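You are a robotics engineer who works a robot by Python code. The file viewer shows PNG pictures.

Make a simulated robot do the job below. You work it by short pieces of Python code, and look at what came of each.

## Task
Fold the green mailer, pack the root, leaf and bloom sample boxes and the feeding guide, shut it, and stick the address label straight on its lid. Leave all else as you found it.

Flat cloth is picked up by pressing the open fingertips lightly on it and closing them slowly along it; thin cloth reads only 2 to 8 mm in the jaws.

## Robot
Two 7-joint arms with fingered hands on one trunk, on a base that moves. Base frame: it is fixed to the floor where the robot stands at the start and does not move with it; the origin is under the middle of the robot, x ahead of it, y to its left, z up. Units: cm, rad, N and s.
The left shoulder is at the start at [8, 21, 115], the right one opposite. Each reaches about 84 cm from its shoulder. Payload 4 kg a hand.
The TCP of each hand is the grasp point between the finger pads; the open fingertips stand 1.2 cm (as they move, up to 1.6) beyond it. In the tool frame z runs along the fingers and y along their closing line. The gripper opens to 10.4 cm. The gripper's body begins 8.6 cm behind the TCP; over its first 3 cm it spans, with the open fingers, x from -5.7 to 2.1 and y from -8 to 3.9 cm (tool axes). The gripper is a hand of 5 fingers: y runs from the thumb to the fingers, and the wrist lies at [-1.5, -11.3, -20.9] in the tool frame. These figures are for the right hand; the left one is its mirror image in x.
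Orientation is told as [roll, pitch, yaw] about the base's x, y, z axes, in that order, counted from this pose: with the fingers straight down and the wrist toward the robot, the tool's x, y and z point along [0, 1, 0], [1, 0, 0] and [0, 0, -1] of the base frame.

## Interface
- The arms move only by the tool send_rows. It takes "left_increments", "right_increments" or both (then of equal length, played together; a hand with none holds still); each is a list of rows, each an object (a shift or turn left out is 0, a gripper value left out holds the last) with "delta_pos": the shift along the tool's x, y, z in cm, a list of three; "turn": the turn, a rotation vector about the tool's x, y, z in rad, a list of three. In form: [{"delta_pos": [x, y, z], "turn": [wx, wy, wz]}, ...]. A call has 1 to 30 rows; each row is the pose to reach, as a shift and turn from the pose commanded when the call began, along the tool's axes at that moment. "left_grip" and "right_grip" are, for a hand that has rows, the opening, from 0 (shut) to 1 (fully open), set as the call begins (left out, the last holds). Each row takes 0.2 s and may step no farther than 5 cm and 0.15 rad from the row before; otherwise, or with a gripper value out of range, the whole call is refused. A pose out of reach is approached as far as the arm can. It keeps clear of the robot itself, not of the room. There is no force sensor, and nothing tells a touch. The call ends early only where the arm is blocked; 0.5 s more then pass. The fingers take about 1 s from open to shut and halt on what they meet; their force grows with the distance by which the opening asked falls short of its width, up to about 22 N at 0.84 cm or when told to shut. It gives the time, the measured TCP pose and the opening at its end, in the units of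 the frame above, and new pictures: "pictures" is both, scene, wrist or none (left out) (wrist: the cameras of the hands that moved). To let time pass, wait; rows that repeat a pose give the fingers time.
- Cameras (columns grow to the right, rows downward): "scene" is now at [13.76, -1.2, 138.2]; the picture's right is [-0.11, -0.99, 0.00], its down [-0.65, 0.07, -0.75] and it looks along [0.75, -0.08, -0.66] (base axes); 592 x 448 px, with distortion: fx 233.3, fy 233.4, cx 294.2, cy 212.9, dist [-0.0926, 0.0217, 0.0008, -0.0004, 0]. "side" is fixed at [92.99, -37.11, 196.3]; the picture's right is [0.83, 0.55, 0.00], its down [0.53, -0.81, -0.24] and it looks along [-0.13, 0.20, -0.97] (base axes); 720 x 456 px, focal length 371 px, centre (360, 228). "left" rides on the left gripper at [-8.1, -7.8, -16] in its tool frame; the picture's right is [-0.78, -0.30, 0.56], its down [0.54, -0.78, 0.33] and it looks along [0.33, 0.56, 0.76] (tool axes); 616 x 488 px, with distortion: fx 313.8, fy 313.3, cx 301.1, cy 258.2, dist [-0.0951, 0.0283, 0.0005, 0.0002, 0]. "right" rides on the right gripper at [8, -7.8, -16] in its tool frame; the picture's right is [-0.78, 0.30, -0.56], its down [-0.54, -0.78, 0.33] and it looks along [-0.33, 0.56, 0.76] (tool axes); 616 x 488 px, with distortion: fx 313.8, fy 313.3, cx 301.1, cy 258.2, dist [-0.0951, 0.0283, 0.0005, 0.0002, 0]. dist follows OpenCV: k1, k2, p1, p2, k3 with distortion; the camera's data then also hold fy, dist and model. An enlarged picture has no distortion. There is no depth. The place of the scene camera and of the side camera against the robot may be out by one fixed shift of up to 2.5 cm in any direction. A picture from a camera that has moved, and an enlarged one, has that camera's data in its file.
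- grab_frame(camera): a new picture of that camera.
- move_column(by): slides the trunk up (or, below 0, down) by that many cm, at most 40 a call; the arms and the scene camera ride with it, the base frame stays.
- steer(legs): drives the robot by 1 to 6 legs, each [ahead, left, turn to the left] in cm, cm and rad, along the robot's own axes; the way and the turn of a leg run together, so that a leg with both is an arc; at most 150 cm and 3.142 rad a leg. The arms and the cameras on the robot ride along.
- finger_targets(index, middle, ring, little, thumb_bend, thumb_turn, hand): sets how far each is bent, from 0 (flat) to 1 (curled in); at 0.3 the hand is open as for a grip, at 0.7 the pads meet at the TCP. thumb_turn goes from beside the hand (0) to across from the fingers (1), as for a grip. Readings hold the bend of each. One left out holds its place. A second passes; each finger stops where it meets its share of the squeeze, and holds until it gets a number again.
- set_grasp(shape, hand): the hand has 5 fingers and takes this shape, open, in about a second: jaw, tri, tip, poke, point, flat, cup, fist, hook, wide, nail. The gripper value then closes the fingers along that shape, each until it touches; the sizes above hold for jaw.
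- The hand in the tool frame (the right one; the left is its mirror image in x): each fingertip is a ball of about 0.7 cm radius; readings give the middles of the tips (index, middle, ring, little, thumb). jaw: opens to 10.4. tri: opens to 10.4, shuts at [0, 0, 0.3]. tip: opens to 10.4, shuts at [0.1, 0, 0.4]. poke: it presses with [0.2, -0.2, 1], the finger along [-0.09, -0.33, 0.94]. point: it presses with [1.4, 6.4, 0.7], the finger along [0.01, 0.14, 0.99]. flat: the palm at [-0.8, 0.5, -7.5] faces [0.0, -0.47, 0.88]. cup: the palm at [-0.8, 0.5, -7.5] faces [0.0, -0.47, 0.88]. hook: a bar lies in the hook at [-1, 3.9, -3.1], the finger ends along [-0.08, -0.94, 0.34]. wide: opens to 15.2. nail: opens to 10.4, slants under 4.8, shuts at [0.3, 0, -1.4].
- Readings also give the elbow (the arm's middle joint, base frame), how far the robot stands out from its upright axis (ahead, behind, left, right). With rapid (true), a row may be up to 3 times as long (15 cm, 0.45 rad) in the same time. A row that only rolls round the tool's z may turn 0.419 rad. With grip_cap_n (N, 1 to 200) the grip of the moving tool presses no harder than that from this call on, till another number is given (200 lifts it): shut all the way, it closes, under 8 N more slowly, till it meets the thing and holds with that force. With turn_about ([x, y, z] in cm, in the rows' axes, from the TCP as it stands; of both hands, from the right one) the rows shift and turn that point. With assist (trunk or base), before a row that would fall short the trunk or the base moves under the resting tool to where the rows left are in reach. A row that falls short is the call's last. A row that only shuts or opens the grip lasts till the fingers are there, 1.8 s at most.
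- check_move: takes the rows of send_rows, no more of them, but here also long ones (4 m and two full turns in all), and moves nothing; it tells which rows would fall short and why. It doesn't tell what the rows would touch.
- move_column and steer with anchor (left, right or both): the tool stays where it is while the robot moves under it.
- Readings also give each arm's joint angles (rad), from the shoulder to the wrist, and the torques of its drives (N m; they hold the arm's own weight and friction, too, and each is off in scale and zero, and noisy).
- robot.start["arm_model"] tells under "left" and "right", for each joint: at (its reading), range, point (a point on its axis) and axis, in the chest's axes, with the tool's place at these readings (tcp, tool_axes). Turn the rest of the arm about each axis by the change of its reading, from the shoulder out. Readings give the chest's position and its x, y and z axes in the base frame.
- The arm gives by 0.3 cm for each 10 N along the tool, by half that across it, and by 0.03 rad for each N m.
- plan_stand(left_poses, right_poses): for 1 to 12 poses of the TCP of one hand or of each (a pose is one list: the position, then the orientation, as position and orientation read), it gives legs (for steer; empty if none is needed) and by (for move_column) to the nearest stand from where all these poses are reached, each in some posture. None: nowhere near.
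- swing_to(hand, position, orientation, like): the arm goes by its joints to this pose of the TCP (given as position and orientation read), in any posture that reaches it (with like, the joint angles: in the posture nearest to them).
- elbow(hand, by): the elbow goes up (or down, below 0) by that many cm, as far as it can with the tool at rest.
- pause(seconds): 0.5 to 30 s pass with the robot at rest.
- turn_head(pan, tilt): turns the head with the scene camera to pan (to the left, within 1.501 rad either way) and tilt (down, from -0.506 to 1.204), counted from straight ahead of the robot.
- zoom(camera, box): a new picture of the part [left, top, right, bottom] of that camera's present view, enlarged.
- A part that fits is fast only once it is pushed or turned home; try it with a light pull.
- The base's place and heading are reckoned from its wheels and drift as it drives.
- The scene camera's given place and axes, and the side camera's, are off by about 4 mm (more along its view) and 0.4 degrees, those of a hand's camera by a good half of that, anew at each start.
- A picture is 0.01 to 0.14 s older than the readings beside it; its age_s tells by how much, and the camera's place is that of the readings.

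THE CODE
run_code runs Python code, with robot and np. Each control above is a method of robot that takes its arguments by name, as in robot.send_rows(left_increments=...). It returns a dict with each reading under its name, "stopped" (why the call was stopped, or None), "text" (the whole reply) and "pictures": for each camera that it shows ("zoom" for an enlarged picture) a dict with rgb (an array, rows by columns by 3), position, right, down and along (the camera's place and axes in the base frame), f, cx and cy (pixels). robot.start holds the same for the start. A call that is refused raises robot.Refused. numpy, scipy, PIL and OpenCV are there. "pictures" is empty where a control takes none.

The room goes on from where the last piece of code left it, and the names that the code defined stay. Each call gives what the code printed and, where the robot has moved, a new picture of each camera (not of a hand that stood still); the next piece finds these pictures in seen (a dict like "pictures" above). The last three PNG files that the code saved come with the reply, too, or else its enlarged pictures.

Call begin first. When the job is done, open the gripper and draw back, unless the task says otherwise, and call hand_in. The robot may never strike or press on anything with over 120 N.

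Request:
begin()

```text
The code runs in /workdir/runs/start0.
clock: 0.0
left_position: [52.84, 18.58, 114.3]
left_orientation: [-0.001, 0.003, 0.0]
left_finger_gap: 10.36
left_shape: jaw
left_bend: [0.3, 0.3, 0.3, 0.3, 0.3, 0.97]
left_fingertips: [[-0.6, 5.83, 0.34], [1.11, 5.86, 0.42], [2.77, 6.01, 0.03], [4.32, 5.67, -1.9], [0.02, -5.94, 0.22]]
left_joint angles: [0.522, 1.513, -0.668, 1.597, 0.908, -2.016, 0.625]
left_joint torques: [-0.37, 17.06, 2.27, 0.14, -0.51, 0.34, 0.06]
left_elbow: [33.2, 36.94, 111.7]
right_position: [52.61, -27.16, 114.25]
right_orientation: [0.003, 0.003, 0.001]
right_finger_gap: 10.34
right_shape: jaw
right_bend: [0.3, 0.3, 0.3, 0.3, 0.3, 0.97]
right_fingertips: [[0.61, 5.76, 0.29], [-1.15, 5.87, 0.33], [-2.77, 5.87, 0.04], [-4.26, 5.71, -1.92], [-0.04, -5.86, 0.11]]
right_joint angles: [0.681, 1.452, -0.555, 1.58, 0.908, -2.016, 0.401]
right_joint torques: [1.03, 13.42, 2.84, 0.4, -0.14, 0.88, 0.1]
right_elbow: [30.2, -40.3, 109.6]
trunk travel left (down, up): [-52.5, 31.5]
robot x, y, heading: [-0.23, 0.2, -0.006]
stands out: [60.6, 27.0, 44.5, 47.9]
chest position: [0.3, -0.04, 114.93]
chest axes: [[1.0, 0.0, -0.003], [0.0, 1.0, 0.0002], [0.003, -0.0002, 1.0]]
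head pan, tilt: [-0.112, 0.717]
at 0 s; pictures: scene, right, left, side
```

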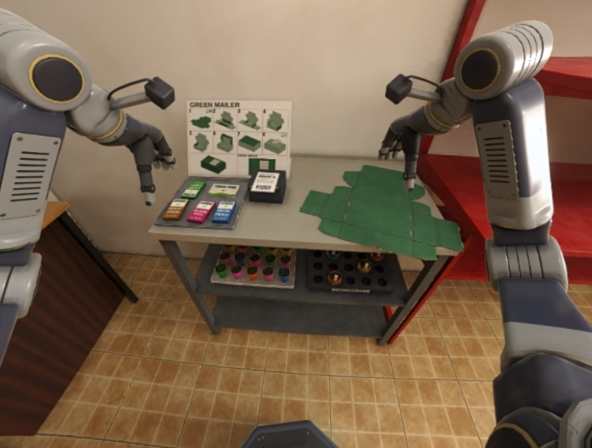

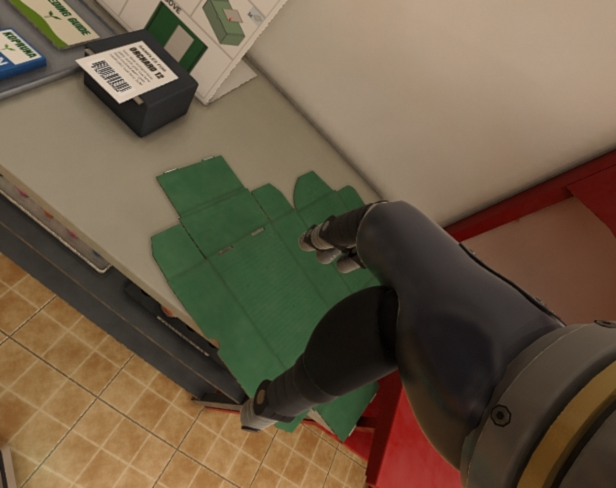

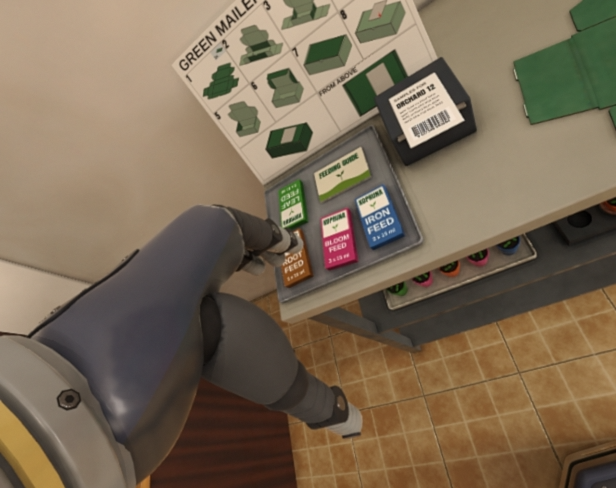

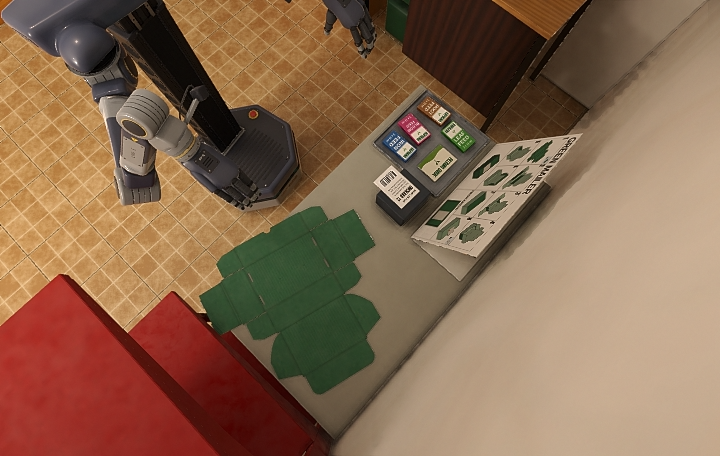

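```python
import numpy as np, json
from PIL import Image
print(robot.start.keys())
print(robot.start['arm_model'])
def save(p,name):
    Image.fromarray(np.asarray(p['rgb']).astype(np.uint8)).save(name)
z=robot.zoom(camera='scene',box=[180,92,300,182]); print(z.keys()); save(z['pictures']['zoom'],'a.png'); print(z['pictures']['zoom']['rgb'].shape)
z=robot.zoom(camera='side',box=[180,190,400,410]); save(z['pictures']['zoom'],'b.png')
z=robot.zoom(camera='side',box=[360,80,590,290]); save(z['pictures']['zoom'],'c.png')
```

```text
dict_keys(['stopped', 'text', 'clock', 'left_position', 'left_orientation', 'left_finger_gap', 'left_shape', 'left_bend', 'left_fingertips', 'left_joint angles', 'left_joint torques', 'left_elbow', 'right_position', 'right_orientation', 'right_finger_gap', 'right_shape', 'right_bend', 'right_fingertips', 'right_joint angles', 'right_joint torques', 'right_elbow', 'trunk travel left (down, up)', 'robot x, y, heading', 'stands out', 'chest position', 'chest axes', 'head pan, tilt', 'pictures', 'arm_model'])
{'left': {'at': [0.5222, 1.51407, -0.66794, 1.5975, 0.90687, -2.01568, 0.62413], 'range': [[-1.8675, 1.8675], [-1.15192, 2.16421], [-2.56563, 2.56563], [0.03491, 2.56563], [-2.86234, 2.86234], [-2.00713, 2.00713], [-3.00197, 3.00197]], 'point': [[7.63, 21.03, 7.03], [7.65, 21.03, 0.03], [15.44, 25.51, -0.46], [32.93, 36.99, -3.17], [34.27, 30.96, 4.45], [40.84, 20.2, 20.48], [45.08, 20.2, 14.92]], 'axis': [[-0.003, 0.0002, 1.0], [0.4988, -0.8667, 0.0017], [-0.8655, -0.498, 0.0542], [0.363, -0.6982, -0.6171], [-0.322, 0.5275, -0.7862], [-0.465, -0.8115, -0.354], [-0.6058, 0.0001, 0.7956]], 'slides': [False, False, False, False, False, False, False], 'tcp': [52.29, 18.7, -0.38], 'tool_axes': [[0.0, 1.0, -0.0001], [1.0, 0.0, 0.005], [0.005, -0.0001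, -1.0]]}, 'right': {'at': [0.68015, 1.45159, -0.55484, 1.57935, 0.90687, -2.01551, 0.40073], 'range': [[-1.8675, 1.8675], [-1.15192, 2.16421], [-2.56563, 2.56563], [0.03491, 2.56563], [-2.86234, 2.86234], [-2.00713, 2.00713], [-3.00197, 3.00197]], 'point': [[7.63, -20.97, 7.04], [7.65, -20.97, 0.04], [14.6, -26.59, -1.01], [30.01, -40.4, -5.14], [32.3, -35.78, 3.2], [40.47, -28.61, 20.46], [44.71, -28.61, 14.89]], 'axis': [[0.003, -0.0002, -1.0], [-0.6289, -0.7774, -0.0017], [0.7723, -0.6245, -0.1164], [-0.4875, -0.7001, 0.5218], [0.4007, 0.3516, 0.8461], [0.3106, -0.9209, 0.2356], [0.6058, 0.0008, -0.7956]], 'slides': [False, False, False, False, False, False, False], 'tcp': [51.92, -27.09, -0.41], 'tool_axes': [[-0.0003, 1.0, 0.0008], [1.0, 0.0003, 0.005], [0.005, 0.0008, -1.0]]}}
dict_keys(['stopped', 'text', '4.71 times; it has an f, cx and cy of its own', 'pictures'])
(450, 592, 3)
at 0 s; pictures: a.png, b.png, c.png
```

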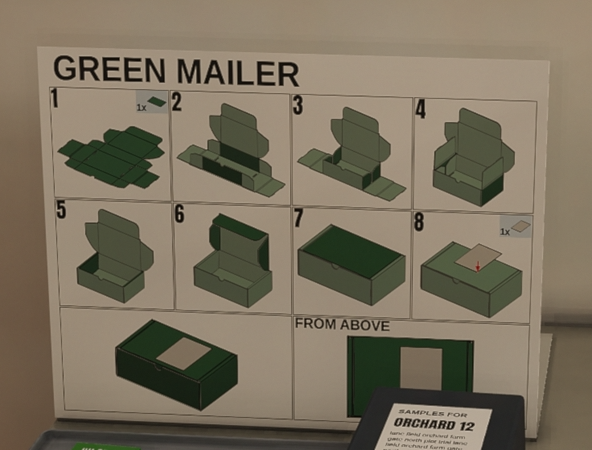

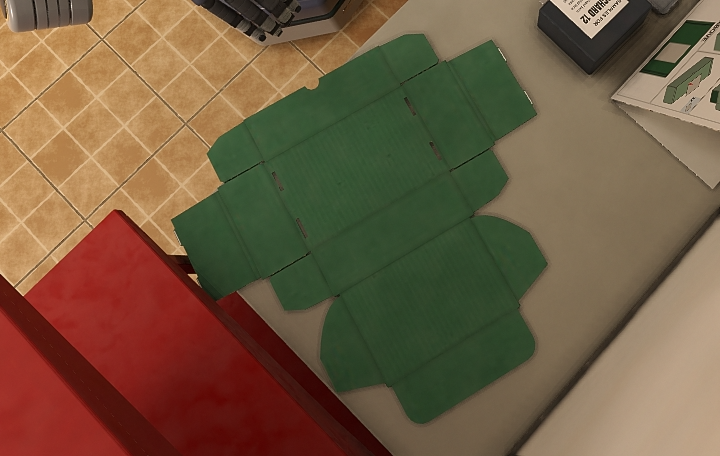

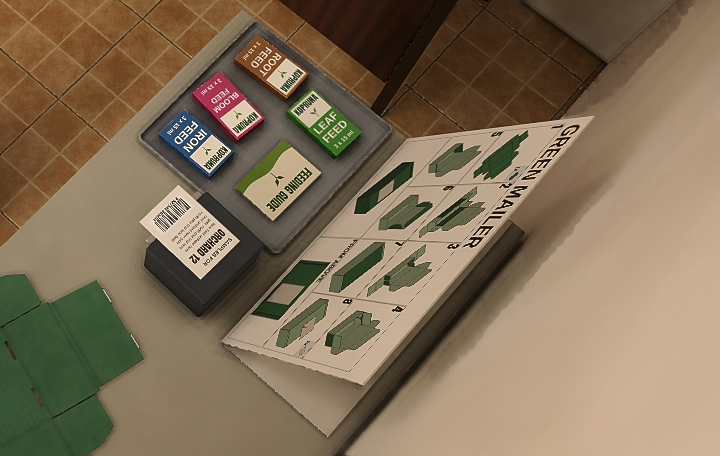

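```python
def Z(cam,box,name,scale=1):
    z=robot.zoom(camera=cam,box=box); p=z['pictures']['zoom']
    im=Image.fromarray(np.asarray(p['rgb']).astype(np.uint8))
    if scale!=1: im=im.resize((int(im.width*scale),int(im.height*scale)),Image.LANCZOS)
    im.save(name); return p
p=Z('scene',[186,108,242,135],'a.png',2)
p=Z('scene',[236,108,294,137],'b.png',2)
p=Z('scene',[186,130,294,178],'c.png',2)
print({k:v for k,v in p.items() if k!='rgb'})
print({k:v for k,v in robot.start['pictures']['scene'].items() if k!='rgb'})
```

```text
{'position': array([ 13.76,  -1.2 , 138.2 ]), 'right': array([-1.123e-01, -9.937e-01,  1.000e-04]), 'down': array([-0.6549,  0.0739, -0.7521]), 'along': array([ 0.7473, -0.0845, -0.659 ]), 'f': 1239.5, 'cx': 592.9, 'cy': 545.5, 'age_s': 0.039}
{'position': array([ 13.76,  -1.2 , 138.2 ]), 'right': array([-1.123e-01, -9.937e-01,  1.000e-04]), 'down': array([-0.6549,  0.0739, -0.7521]), 'along': array([ 0.7473, -0.0845, -0.659 ]), 'f': 233.3, 'cx': 294.2, 'cy': 212.9, 'fy': 233.4, 'dist': array([-0.0926,  0.0217,  0.0008, -0.0004,  0.    ]), 'model': 'radial', 'age_s': 0.039}
at 0 s; pictures: a.png, b.png, c.png
```

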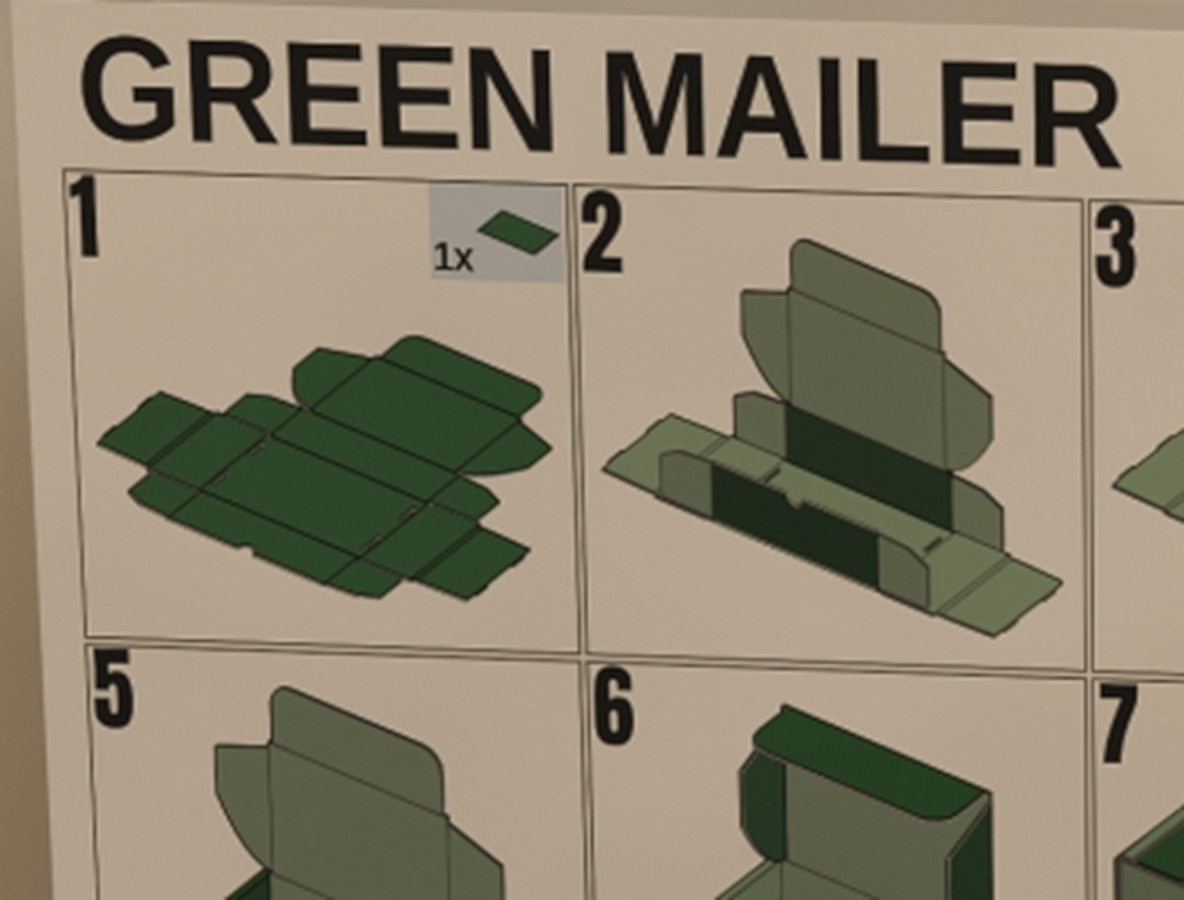

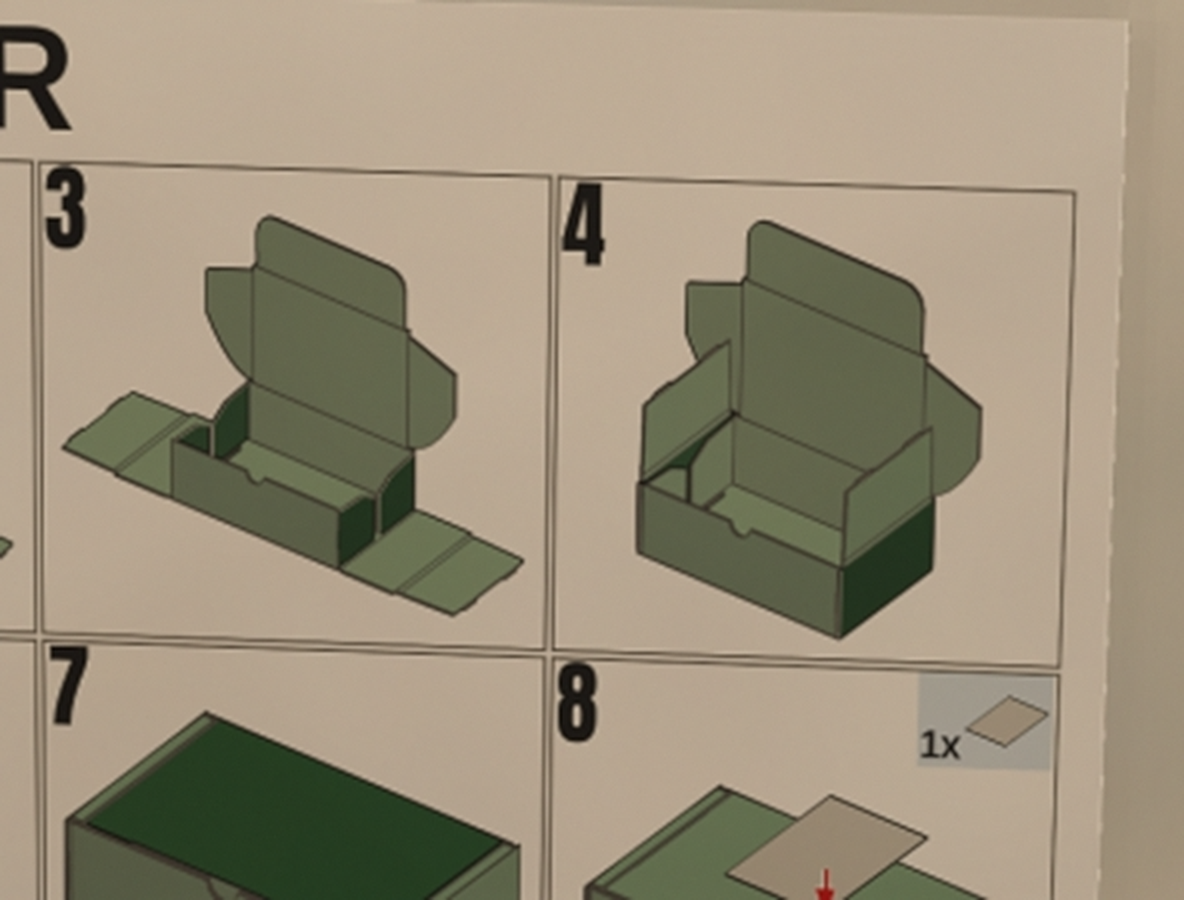

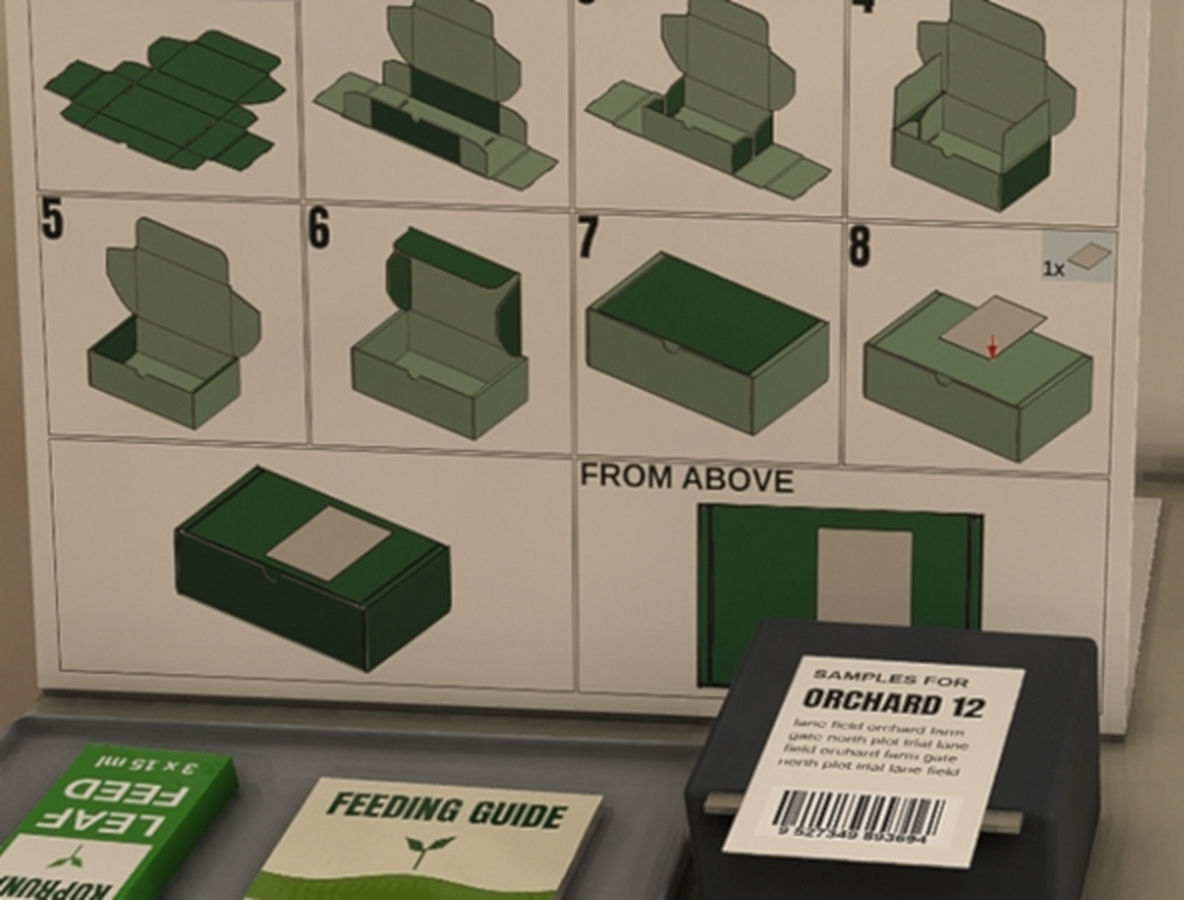

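```python
import cv2
from scipy.spatial.transform import Rotation as Rot
from scipy.optimize import least_squares
from PIL import ImageDraw
np.set_printoptions(precision=2,suppress=True,linewidth=150)
def ray(p,u,v):
    f=p['f']; fy=p.get('fy',f)
    if 'dist' in p and p['dist'] is not None:
        K=np.array([[f,0,p['cx']],[0,fy,p['cy']],[0,0,1.]])
        xy=cv2.undistortPointsIter(np.array([[[u,v]]],float),K,np.array(p['dist'],float),None,None,(3,50,1e-9))[0,0]
    else: xy=np.array([(u-p['cx'])/f,(v-p['cy'])/fy])
    d=np.array(p['right'])*xy[0]+np.array(p['down'])*xy[1]+np.array(p['along'])
    return np.array(p['position'],float),d/np.linalg.norm(d)
def onz(p,u,v,z):
    o,d=ray(p,u,v); return o+d*(z-o[2])/d[2]
def proj(p,X):
    X=np.atleast_2d(np.array(X,float))-np.array(p['position'])
    x=X@np.array(p['right']);y=X@np.array(p['down']);zz=X@np.array(p['along'])
    x=x/zz;y=y/zz
    if 'dist' in p and p['dist'] is not None:
        k1,k2,p1,p2,k3=p['dist'];r2=x*x+y*y;c=1+k1*r2+k2*r2*r2+k3*r2**3
        x,y=x*c+2*p1*x*y+p2*(r2+2*x*x),y*c+p1*(r2+2*y*y)+2*p2*x*y
    return np.stack([x*p['f']+p['cx'],y*p.get('fy',p['f'])+p['cy']],1)
def tri(obs):
    A=np.zeros((3,3));b=np.zeros(3);R=[]
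    for p,u,v in obs:
        o,d=ray(p,u,v);M=np.eye(3)-np.outer(d,d);A+=M;b+=M@o;R.append((o,M))
    X=np.linalg.solve(A,b)
    return X,[round(float(np.linalg.norm(M@(X-o))),2) for o,M in R]
S0=robot.start['pictures']
pr=Z('right',[140,130,400,450],'a.png',1.6)
pl=Z('left',[260,40,490,300],'b.png',1.6)
pl2=Z('left',[320,30,440,130],'c.png',1.6)
print(pr['rgb'].shape,pl['rgb'].shape)
# rough triangulation
print(tri([(S0['right'],157,178),(S0['left'],528,125),(S0['scene'],299.5,210)]))
print(tri([(S0['right'],221,155),(S0['left'],514,62),(S0['scene'],311,190)]))
```

```text
(488, 616, 3) (488, 616, 3)
(array([ 74.45, -10.55,  85.82]), [0.4, 0.35, 0.64])
(array([ 85.48, -16.33,  86.36]), [0.23, 0.43, 0.65])
at 0 s; pictures: a.png, b.png, c.png
```

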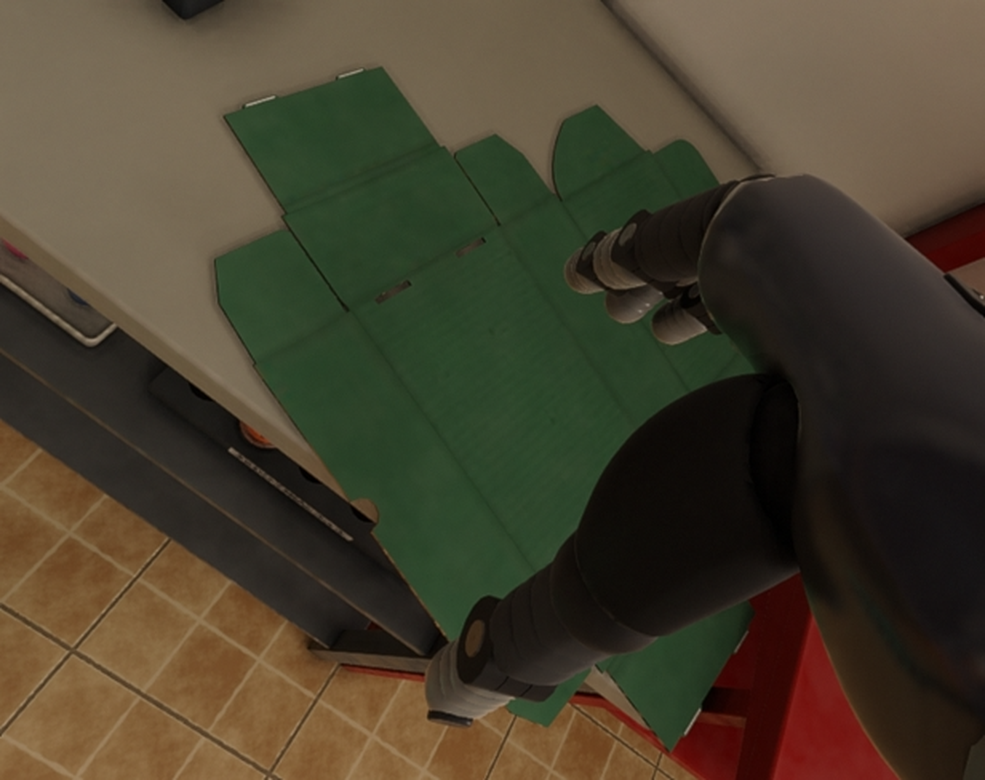

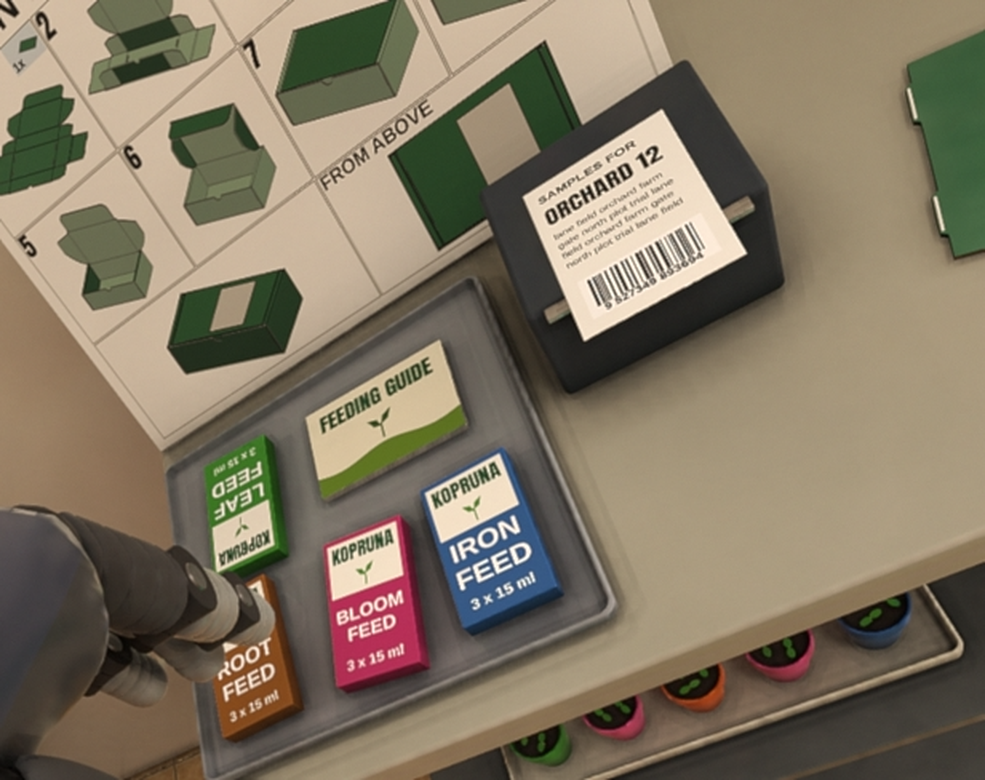

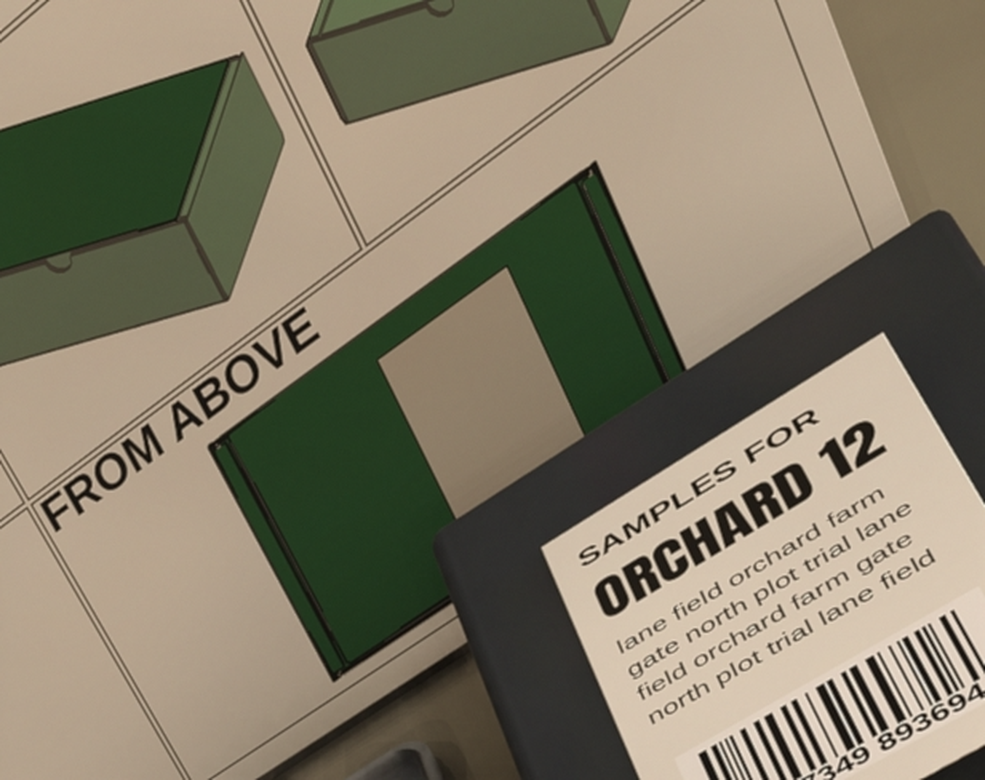

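```python
s=1.6
print(tri([(pr,223/s,116/s),(pl,954/s,258/s)]))
print(tri([(pr,383/s,67/s),(pl,905/s,63/s)]))
def ortho(p,z,xr,yr,res=10,grid=5,name=None):
    # image: up = +x, left = +y
    xs=np.arange(xr[1],xr[0],-1/res); ys=np.arange(yr[1],yr[0],-1/res)
    X,Y=np.meshgrid(xs,ys,indexing='ij')
    P=np.stack([X.ravel(),Y.ravel(),np.full(X.size,z)],1)
    uv=proj(p,P).reshape(X.shape+(2,)).astype(np.float32)
    im=cv2.remap(np.asarray(p['rgb']).astype(np.uint8),uv[...,0],uv[...,1],cv2.INTER_CUBIC)
    im=Image.fromarray(im)
    if grid:
        d=ImageDraw.Draw(im,'RGBA')
        for x in np.arange(np.ceil(xr[0]/grid)*grid,xr[1]+.01,grid):
            r=(xr[1]-x)*res; d.line([(0,r),(im.width,r)],fill=(255,255,0,60)); d.text((2,r),'%g'%x,fill=(255,255,255,255))
        for y in np.arange(np.ceil(yr[0]/grid)*grid,yr[1]+.01,grid):
            c=(yr[1]-y)*res; d.line([(c,0),(c,im.height)],fill=(255,255,0,60)); d.text((c,2),'%g'%y,fill=(255,255,255,255))
    if name: im.save(name)
    return im
side=robot.grab_frame(camera='side')['pictures']['side']
ortho(side,86,(45,120),(-75,55),9,10,'a.png')
ortho(S0['scene'],86,(45,120),(-75,55),9,10,'b.png')
ortho(pr,86,(45,120),(-75,0),13,5,'c.png')
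```

```text
(array([ 73.81, -10.78,  86.6 ]), [0.12, 0.12])
(array([ 85.73, -16.67,  86.5 ]), [0.2, 0.2])
at 0 s; pictures: a.png, b.png, c.png
```

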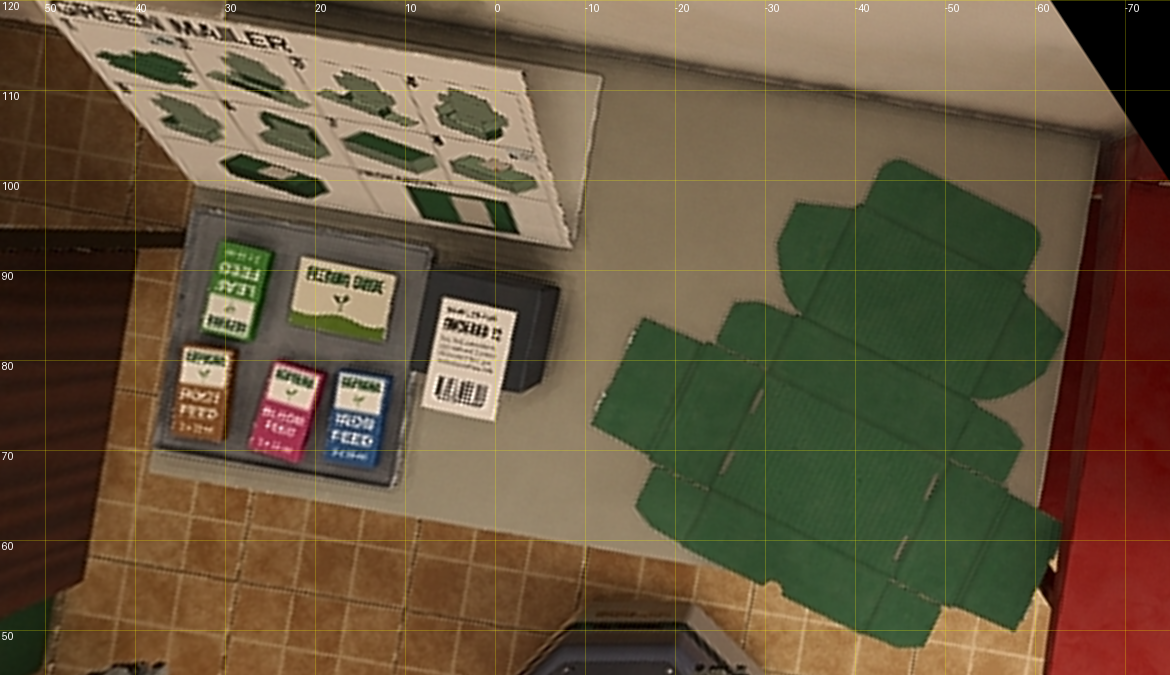

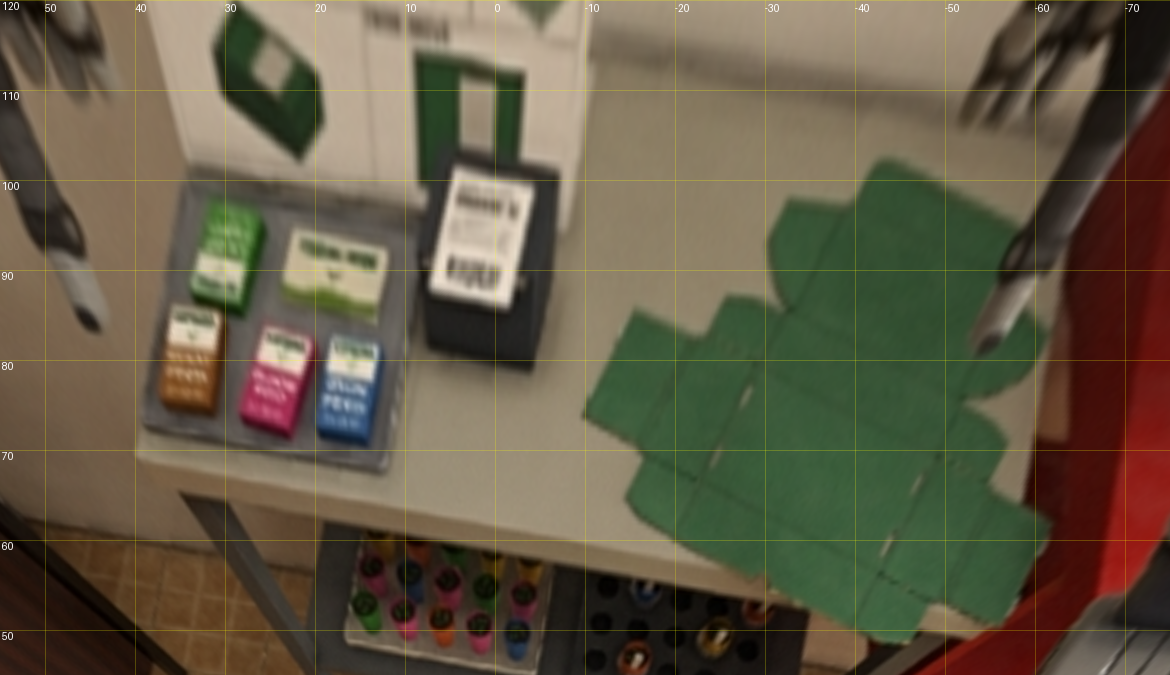

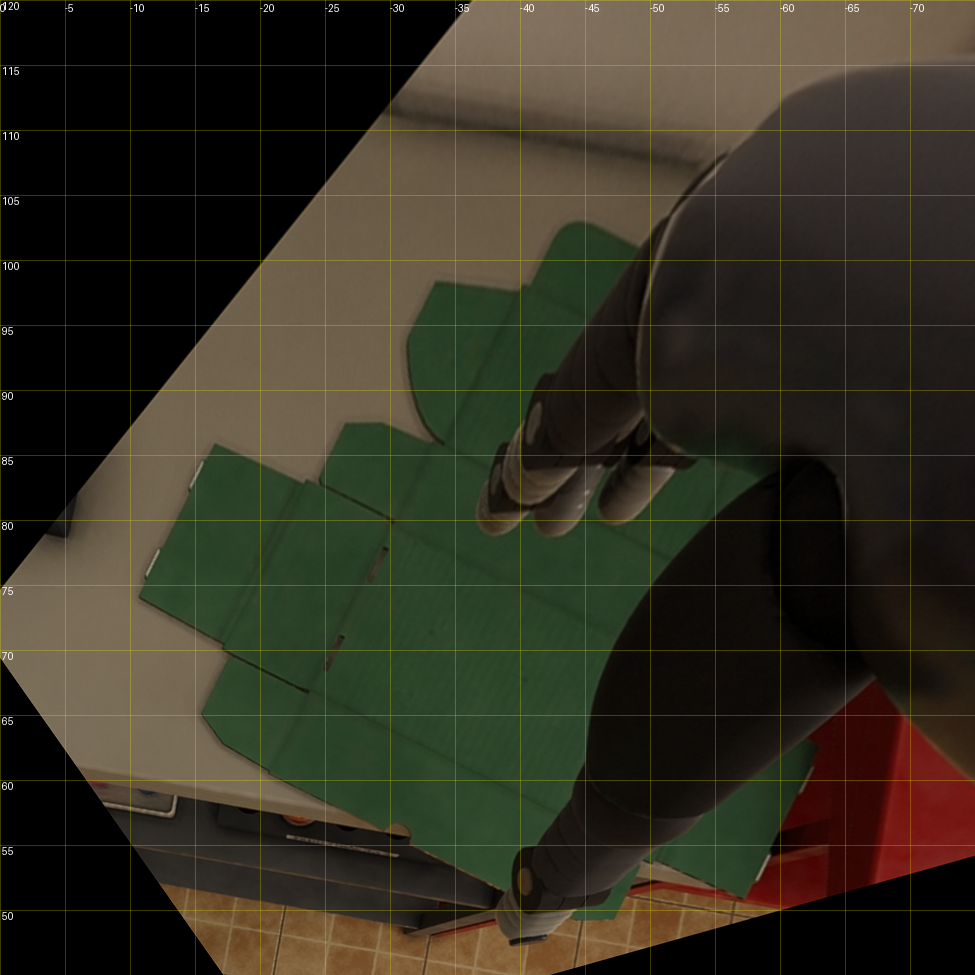

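```python
import time
R0=np.array([[0,1,0],[1,0,0],[0,0,-1.]]).T
def rpy2R(o): return Rot.from_euler('xyz',o).as_matrix()@R0
def R2rpy(R): return Rot.from_matrix(R@R0.T).as_euler('xyz')
ST=dict(robot.start)
def upd(r):
    for k,v in r.items():
        if k!='pictures': ST[k]=v
    return r
def meas(h): return np.array(ST[h+'_position'],float),rpy2R(ST[h+'_orientation'])
r=upd(robot.turn_head(pan=-0.7,tilt=0.35)); sc2=r['pictures']['scene']; save(sc2,'a.png')
print(r['text'])
r=upd(robot.turn_head(pan=-0.45,tilt=0.7))
Z('side',[0,200,360,456],'b.png',1.3)
```

```text
clock: 1.4
left_position: [52.87, 18.56, 114.34]
left_orientation: [-0.001, 0.003, 0.0]
left_finger_gap: 10.36
left_shape: jaw
left_bend: [0.3, 0.3, 0.3, 0.3, 0.3, 0.97]
left_fingertips: [[-0.6, 5.83, 0.34], [1.11, 5.86, 0.42], [2.77, 6.01, 0.03], [4.32, 5.67, -1.9], [0.02, -5.94, 0.22]]
left_joint angles: [0.52, 1.517, -0.668, 1.593, 0.908, -2.016, 0.623]
left_joint torques: [-0.86, 16.97, 2.57, 0.2, -0.62, 0.36, 0.07]
left_elbow: [33.52, 36.85, 111.77]
right_position: [52.64, -27.19, 114.28]
right_orientation: [0.003, 0.003, 0.001]
right_finger_gap: 10.34
right_shape: jaw
right_bend: [0.3, 0.3, 0.3, 0.3, 0.3, 0.97]
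right_fingertips: [[0.61, 5.76, 0.29], [-1.15, 5.87, 0.33], [-2.77, 5.87, 0.04], [-4.26, 5.71, -1.92], [-0.04, -5.86, 0.11]]
right_joint angles: [0.679, 1.454, -0.555, 1.576, 0.908, -2.016, 0.4]
right_joint torques: [1.3, 13.46, 2.8, 0.36, -0.13, 0.78, 0.11]
right_elbow: [30.43, -40.7, 109.79]
trunk travel left (down, up): [-52.5, 31.5]
robot x, y, heading: [-0.23, 0.2, -0.006]
stands out: [60.6, 27.0, 44.5, 47.9]
chest position: [0.3, -0.04, 114.93]
chest axes: [[1.0, 0.0, -0.003], [0.0, 1.0, 0.0003], [0.003, -0.0003, 1.0]]
head pan, tilt: [-0.702, 0.353]
at 3 s; pictures: scene, side, a.png, b.png
```

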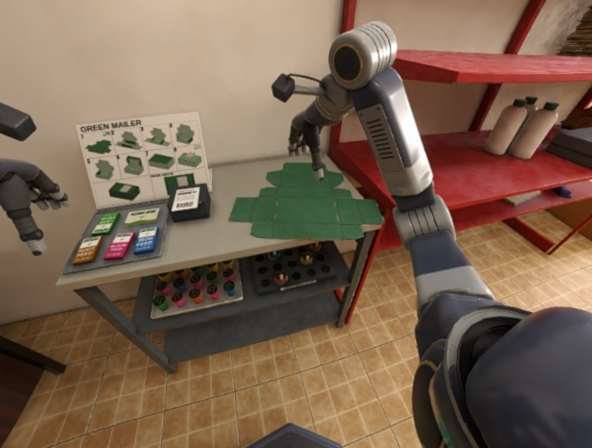

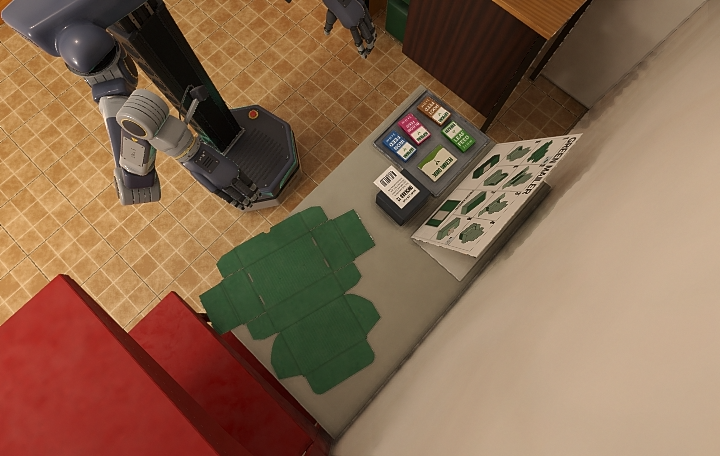

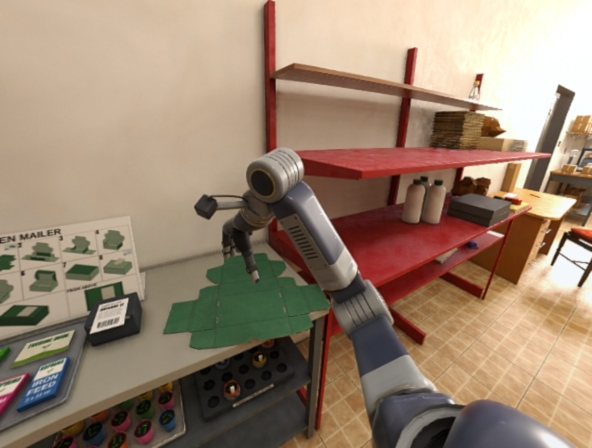

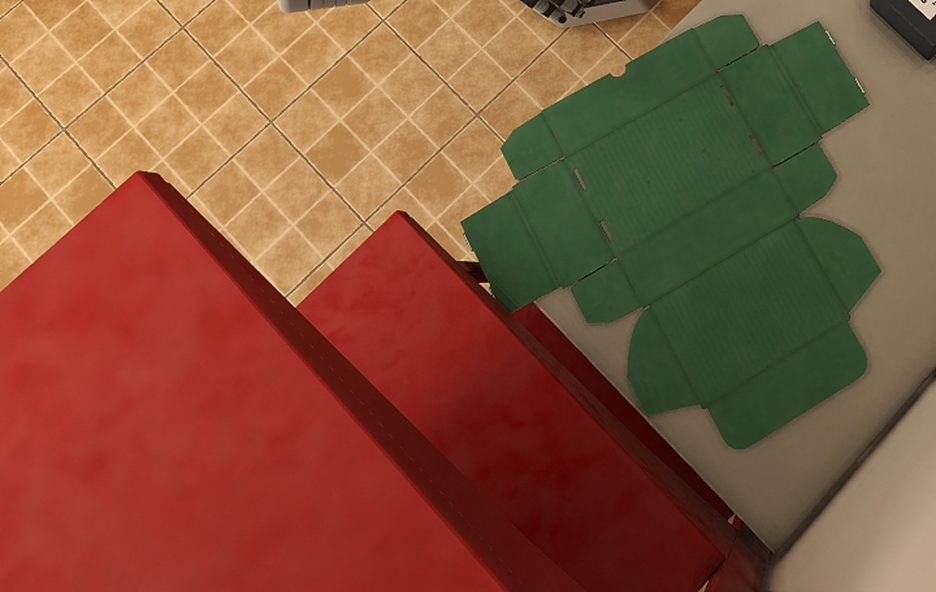

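```python
print('upper shelf corner',tri([(sc2,362,170),(side,63,275)]))
sc3=seen['scene']
print('upper shelf corner',tri([(sc3,447,72),(side,63,275)]))
print('lower shelf corner',tri([(sc3,409,229),(side,172,291)]))
for z in (78,82,86): print(z,onz(side,172,291,z))
print('table corners side',onz(side,422,85,86),onz(side,331,440,86),onz(side,330,184,86),onz(side,270,232,86),onz(side,240,343,86))
print('table corners scene',onz(S0['scene'],149,231,86),onz(S0['scene'],318,242,86))
for P in [(155,122),(106,0),(3,212),(440,622)]: pass
print('right cam table edge',onz(pr,0,213/1.6,86),onz(pr,340/1.6,490/1.6,86))
print('left cam table edge',onz(pl,985/1.6,535/1.6,86),onz(pl,300/1.6,778/1.6,86))
# desk at the left
print(onz(side,545,38,75),onz(side,485,120,0),onz(side,402,55,0))
ts={}
for s_ in ['poke','point','flat','hook','fist','cup','wide','nail','tip','jaw']:
    r=upd(robot.set_grasp(shape=s_,hand='right')); ts[s_]=r['right_fingertips']; print(s_,r['right_bend'],r['right_fingertips'],r['right_finger_gap'])
    if s_ in('poke','point','flat'):
        Z('scene',[270,60,370,190],s_+'.png')
```

```text
upper shelf corner (array([ 46.32, -59.11, 132.24]), [0.13, 0.13])
upper shelf corner (array([ 47.29, -58.46, 132.07]), [1.15, 1.15])
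lower shelf corner (array([ 43.53, -60.33,  87.81]), [0.28, 0.28])
78 [ 38.82 -62.67  78.  ]
82 [ 40.66 -61.81  82.  ]
86 [ 42.49 -60.94  86.  ]
table corners side [68.24 38.5  86.  ] [103.91 -67.84  86.  ] [62.38 -7.88 86.  ] [ 55.88 -30.78  86.  ] [ 68.17 -61.53  86.  ]
table corners scene [69.45 39.58 86.  ] [ 59.1  -13.46  86.  ]
right cam table edge [61.16 -5.84 86.  ] [ 56.45 -28.67  86.  ]
left cam table edge [61.61 -3.45 86.  ] [69.11 31.   86.  ]
[94.67 89.74 75.  ] [91.88 97.81  0.  ] [ 27.82 108.66   0.  ]
poke [0.65, 0.9, 0.94, 0.92, 1.0, 0.94] [[0.22, 0.71, 0.59], [-0.88, -0.37, -4.09], [-2.5, -0.71, -5.36], [-3.82, -0.77, -5.46], [1.05, 0.09, -3.82]] 0.01
point [0.28, 0.96, 0.97, 0.96, 1.0, 0.58] [[1.38, 6.1, 0.22], [-0.92, -0.78, -5.14], [-2.4, -0.94, -5.71], [-3.76, -1.11, -6.09], [1.91, 3.32, -2.59]] 0.01
flat [0.01, 0.06, 0.08, 0.15, 0.33, 0.2] [[1.16, 9.53, -2.05], [-0.97, 9.82, -1.07], [-3.21, 8.85, -1.54], [-5.6, 6.73, -2.81], [4.34, 5.43, -4.71]] 0.01
hook [0.58, 0.5, 0.53, 0.61, 0.35, 0.15] [[0.86, 3.43, -1.69], [-0.97, 3.87, -0.92], [-2.79, 3.49, -1.29], [-4.77, 2.6, -2.79], [4.56, 5.08, -4.24]] 4.02
fist [0.97, 0.98, 0.98, 0.96, 0.89, 0.64] [[0.52, -0.58, -5.35], [-1.06, -0.84, -5.47], [-2.58, -1.09, -5.93], [-3.81, -1.04, -6.09], [2.1, 2.06, -1.93]] 0.03
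cup [0.0, 0.02, 0.05, 0.06, 0.78, 0.32] [[1.9, 9.42, -2.29], [-0.85, 10.21, -1.43], [-3.76, 9.21, -1.88], [-6.4, 7.03, -3.1], [5.45, 3.93, -3.44]] 5.1
wide [0.13, 0.14, 0.1, 0.0, 0.0, 0.86] [[0.51, 8.31, -1.47], [-1.08, 8.54, -1.28], [-2.81, 8.55, -1.75], [-4.91, 7.77, -3.71], [0.5, -8.13, -0.99]] 12.67
nail [0.32, 0.92, 0.93, 0.92, 0.28, 1.0] [[0.08, 5.57, 0.3], [-0.83, -0.28, -4.47], [-2.41, -0.69, -5.2], [-3.7, -0.83, -5.65], [0.14, -5.97, 0.08]] 9.57
tip [0.33, 0.93, 0.95, 0.96, 0.08, 0.98] [[0.11, 5.38, 0.41], [-0.92, -0.42, -4.71], [-2.48, -0.66, -5.49], [-3.75, -0.74, -6.2], [0.02, -6.08, 0.08]] 9.59
jaw [0.31, 0.36, 0.35, 0.4, 0.1, 0.98] [[0.65, 5.78, 0.29], [-1.05, 5.16, 0.38], [-2.83, 5.37, 0.03], [-4.37, 4.85, -1.56], [-0.01, -5.82, 0.1]] 9.5
at 15 s; pictures: scene, right, side, poke.png, point.png, flat.png
```

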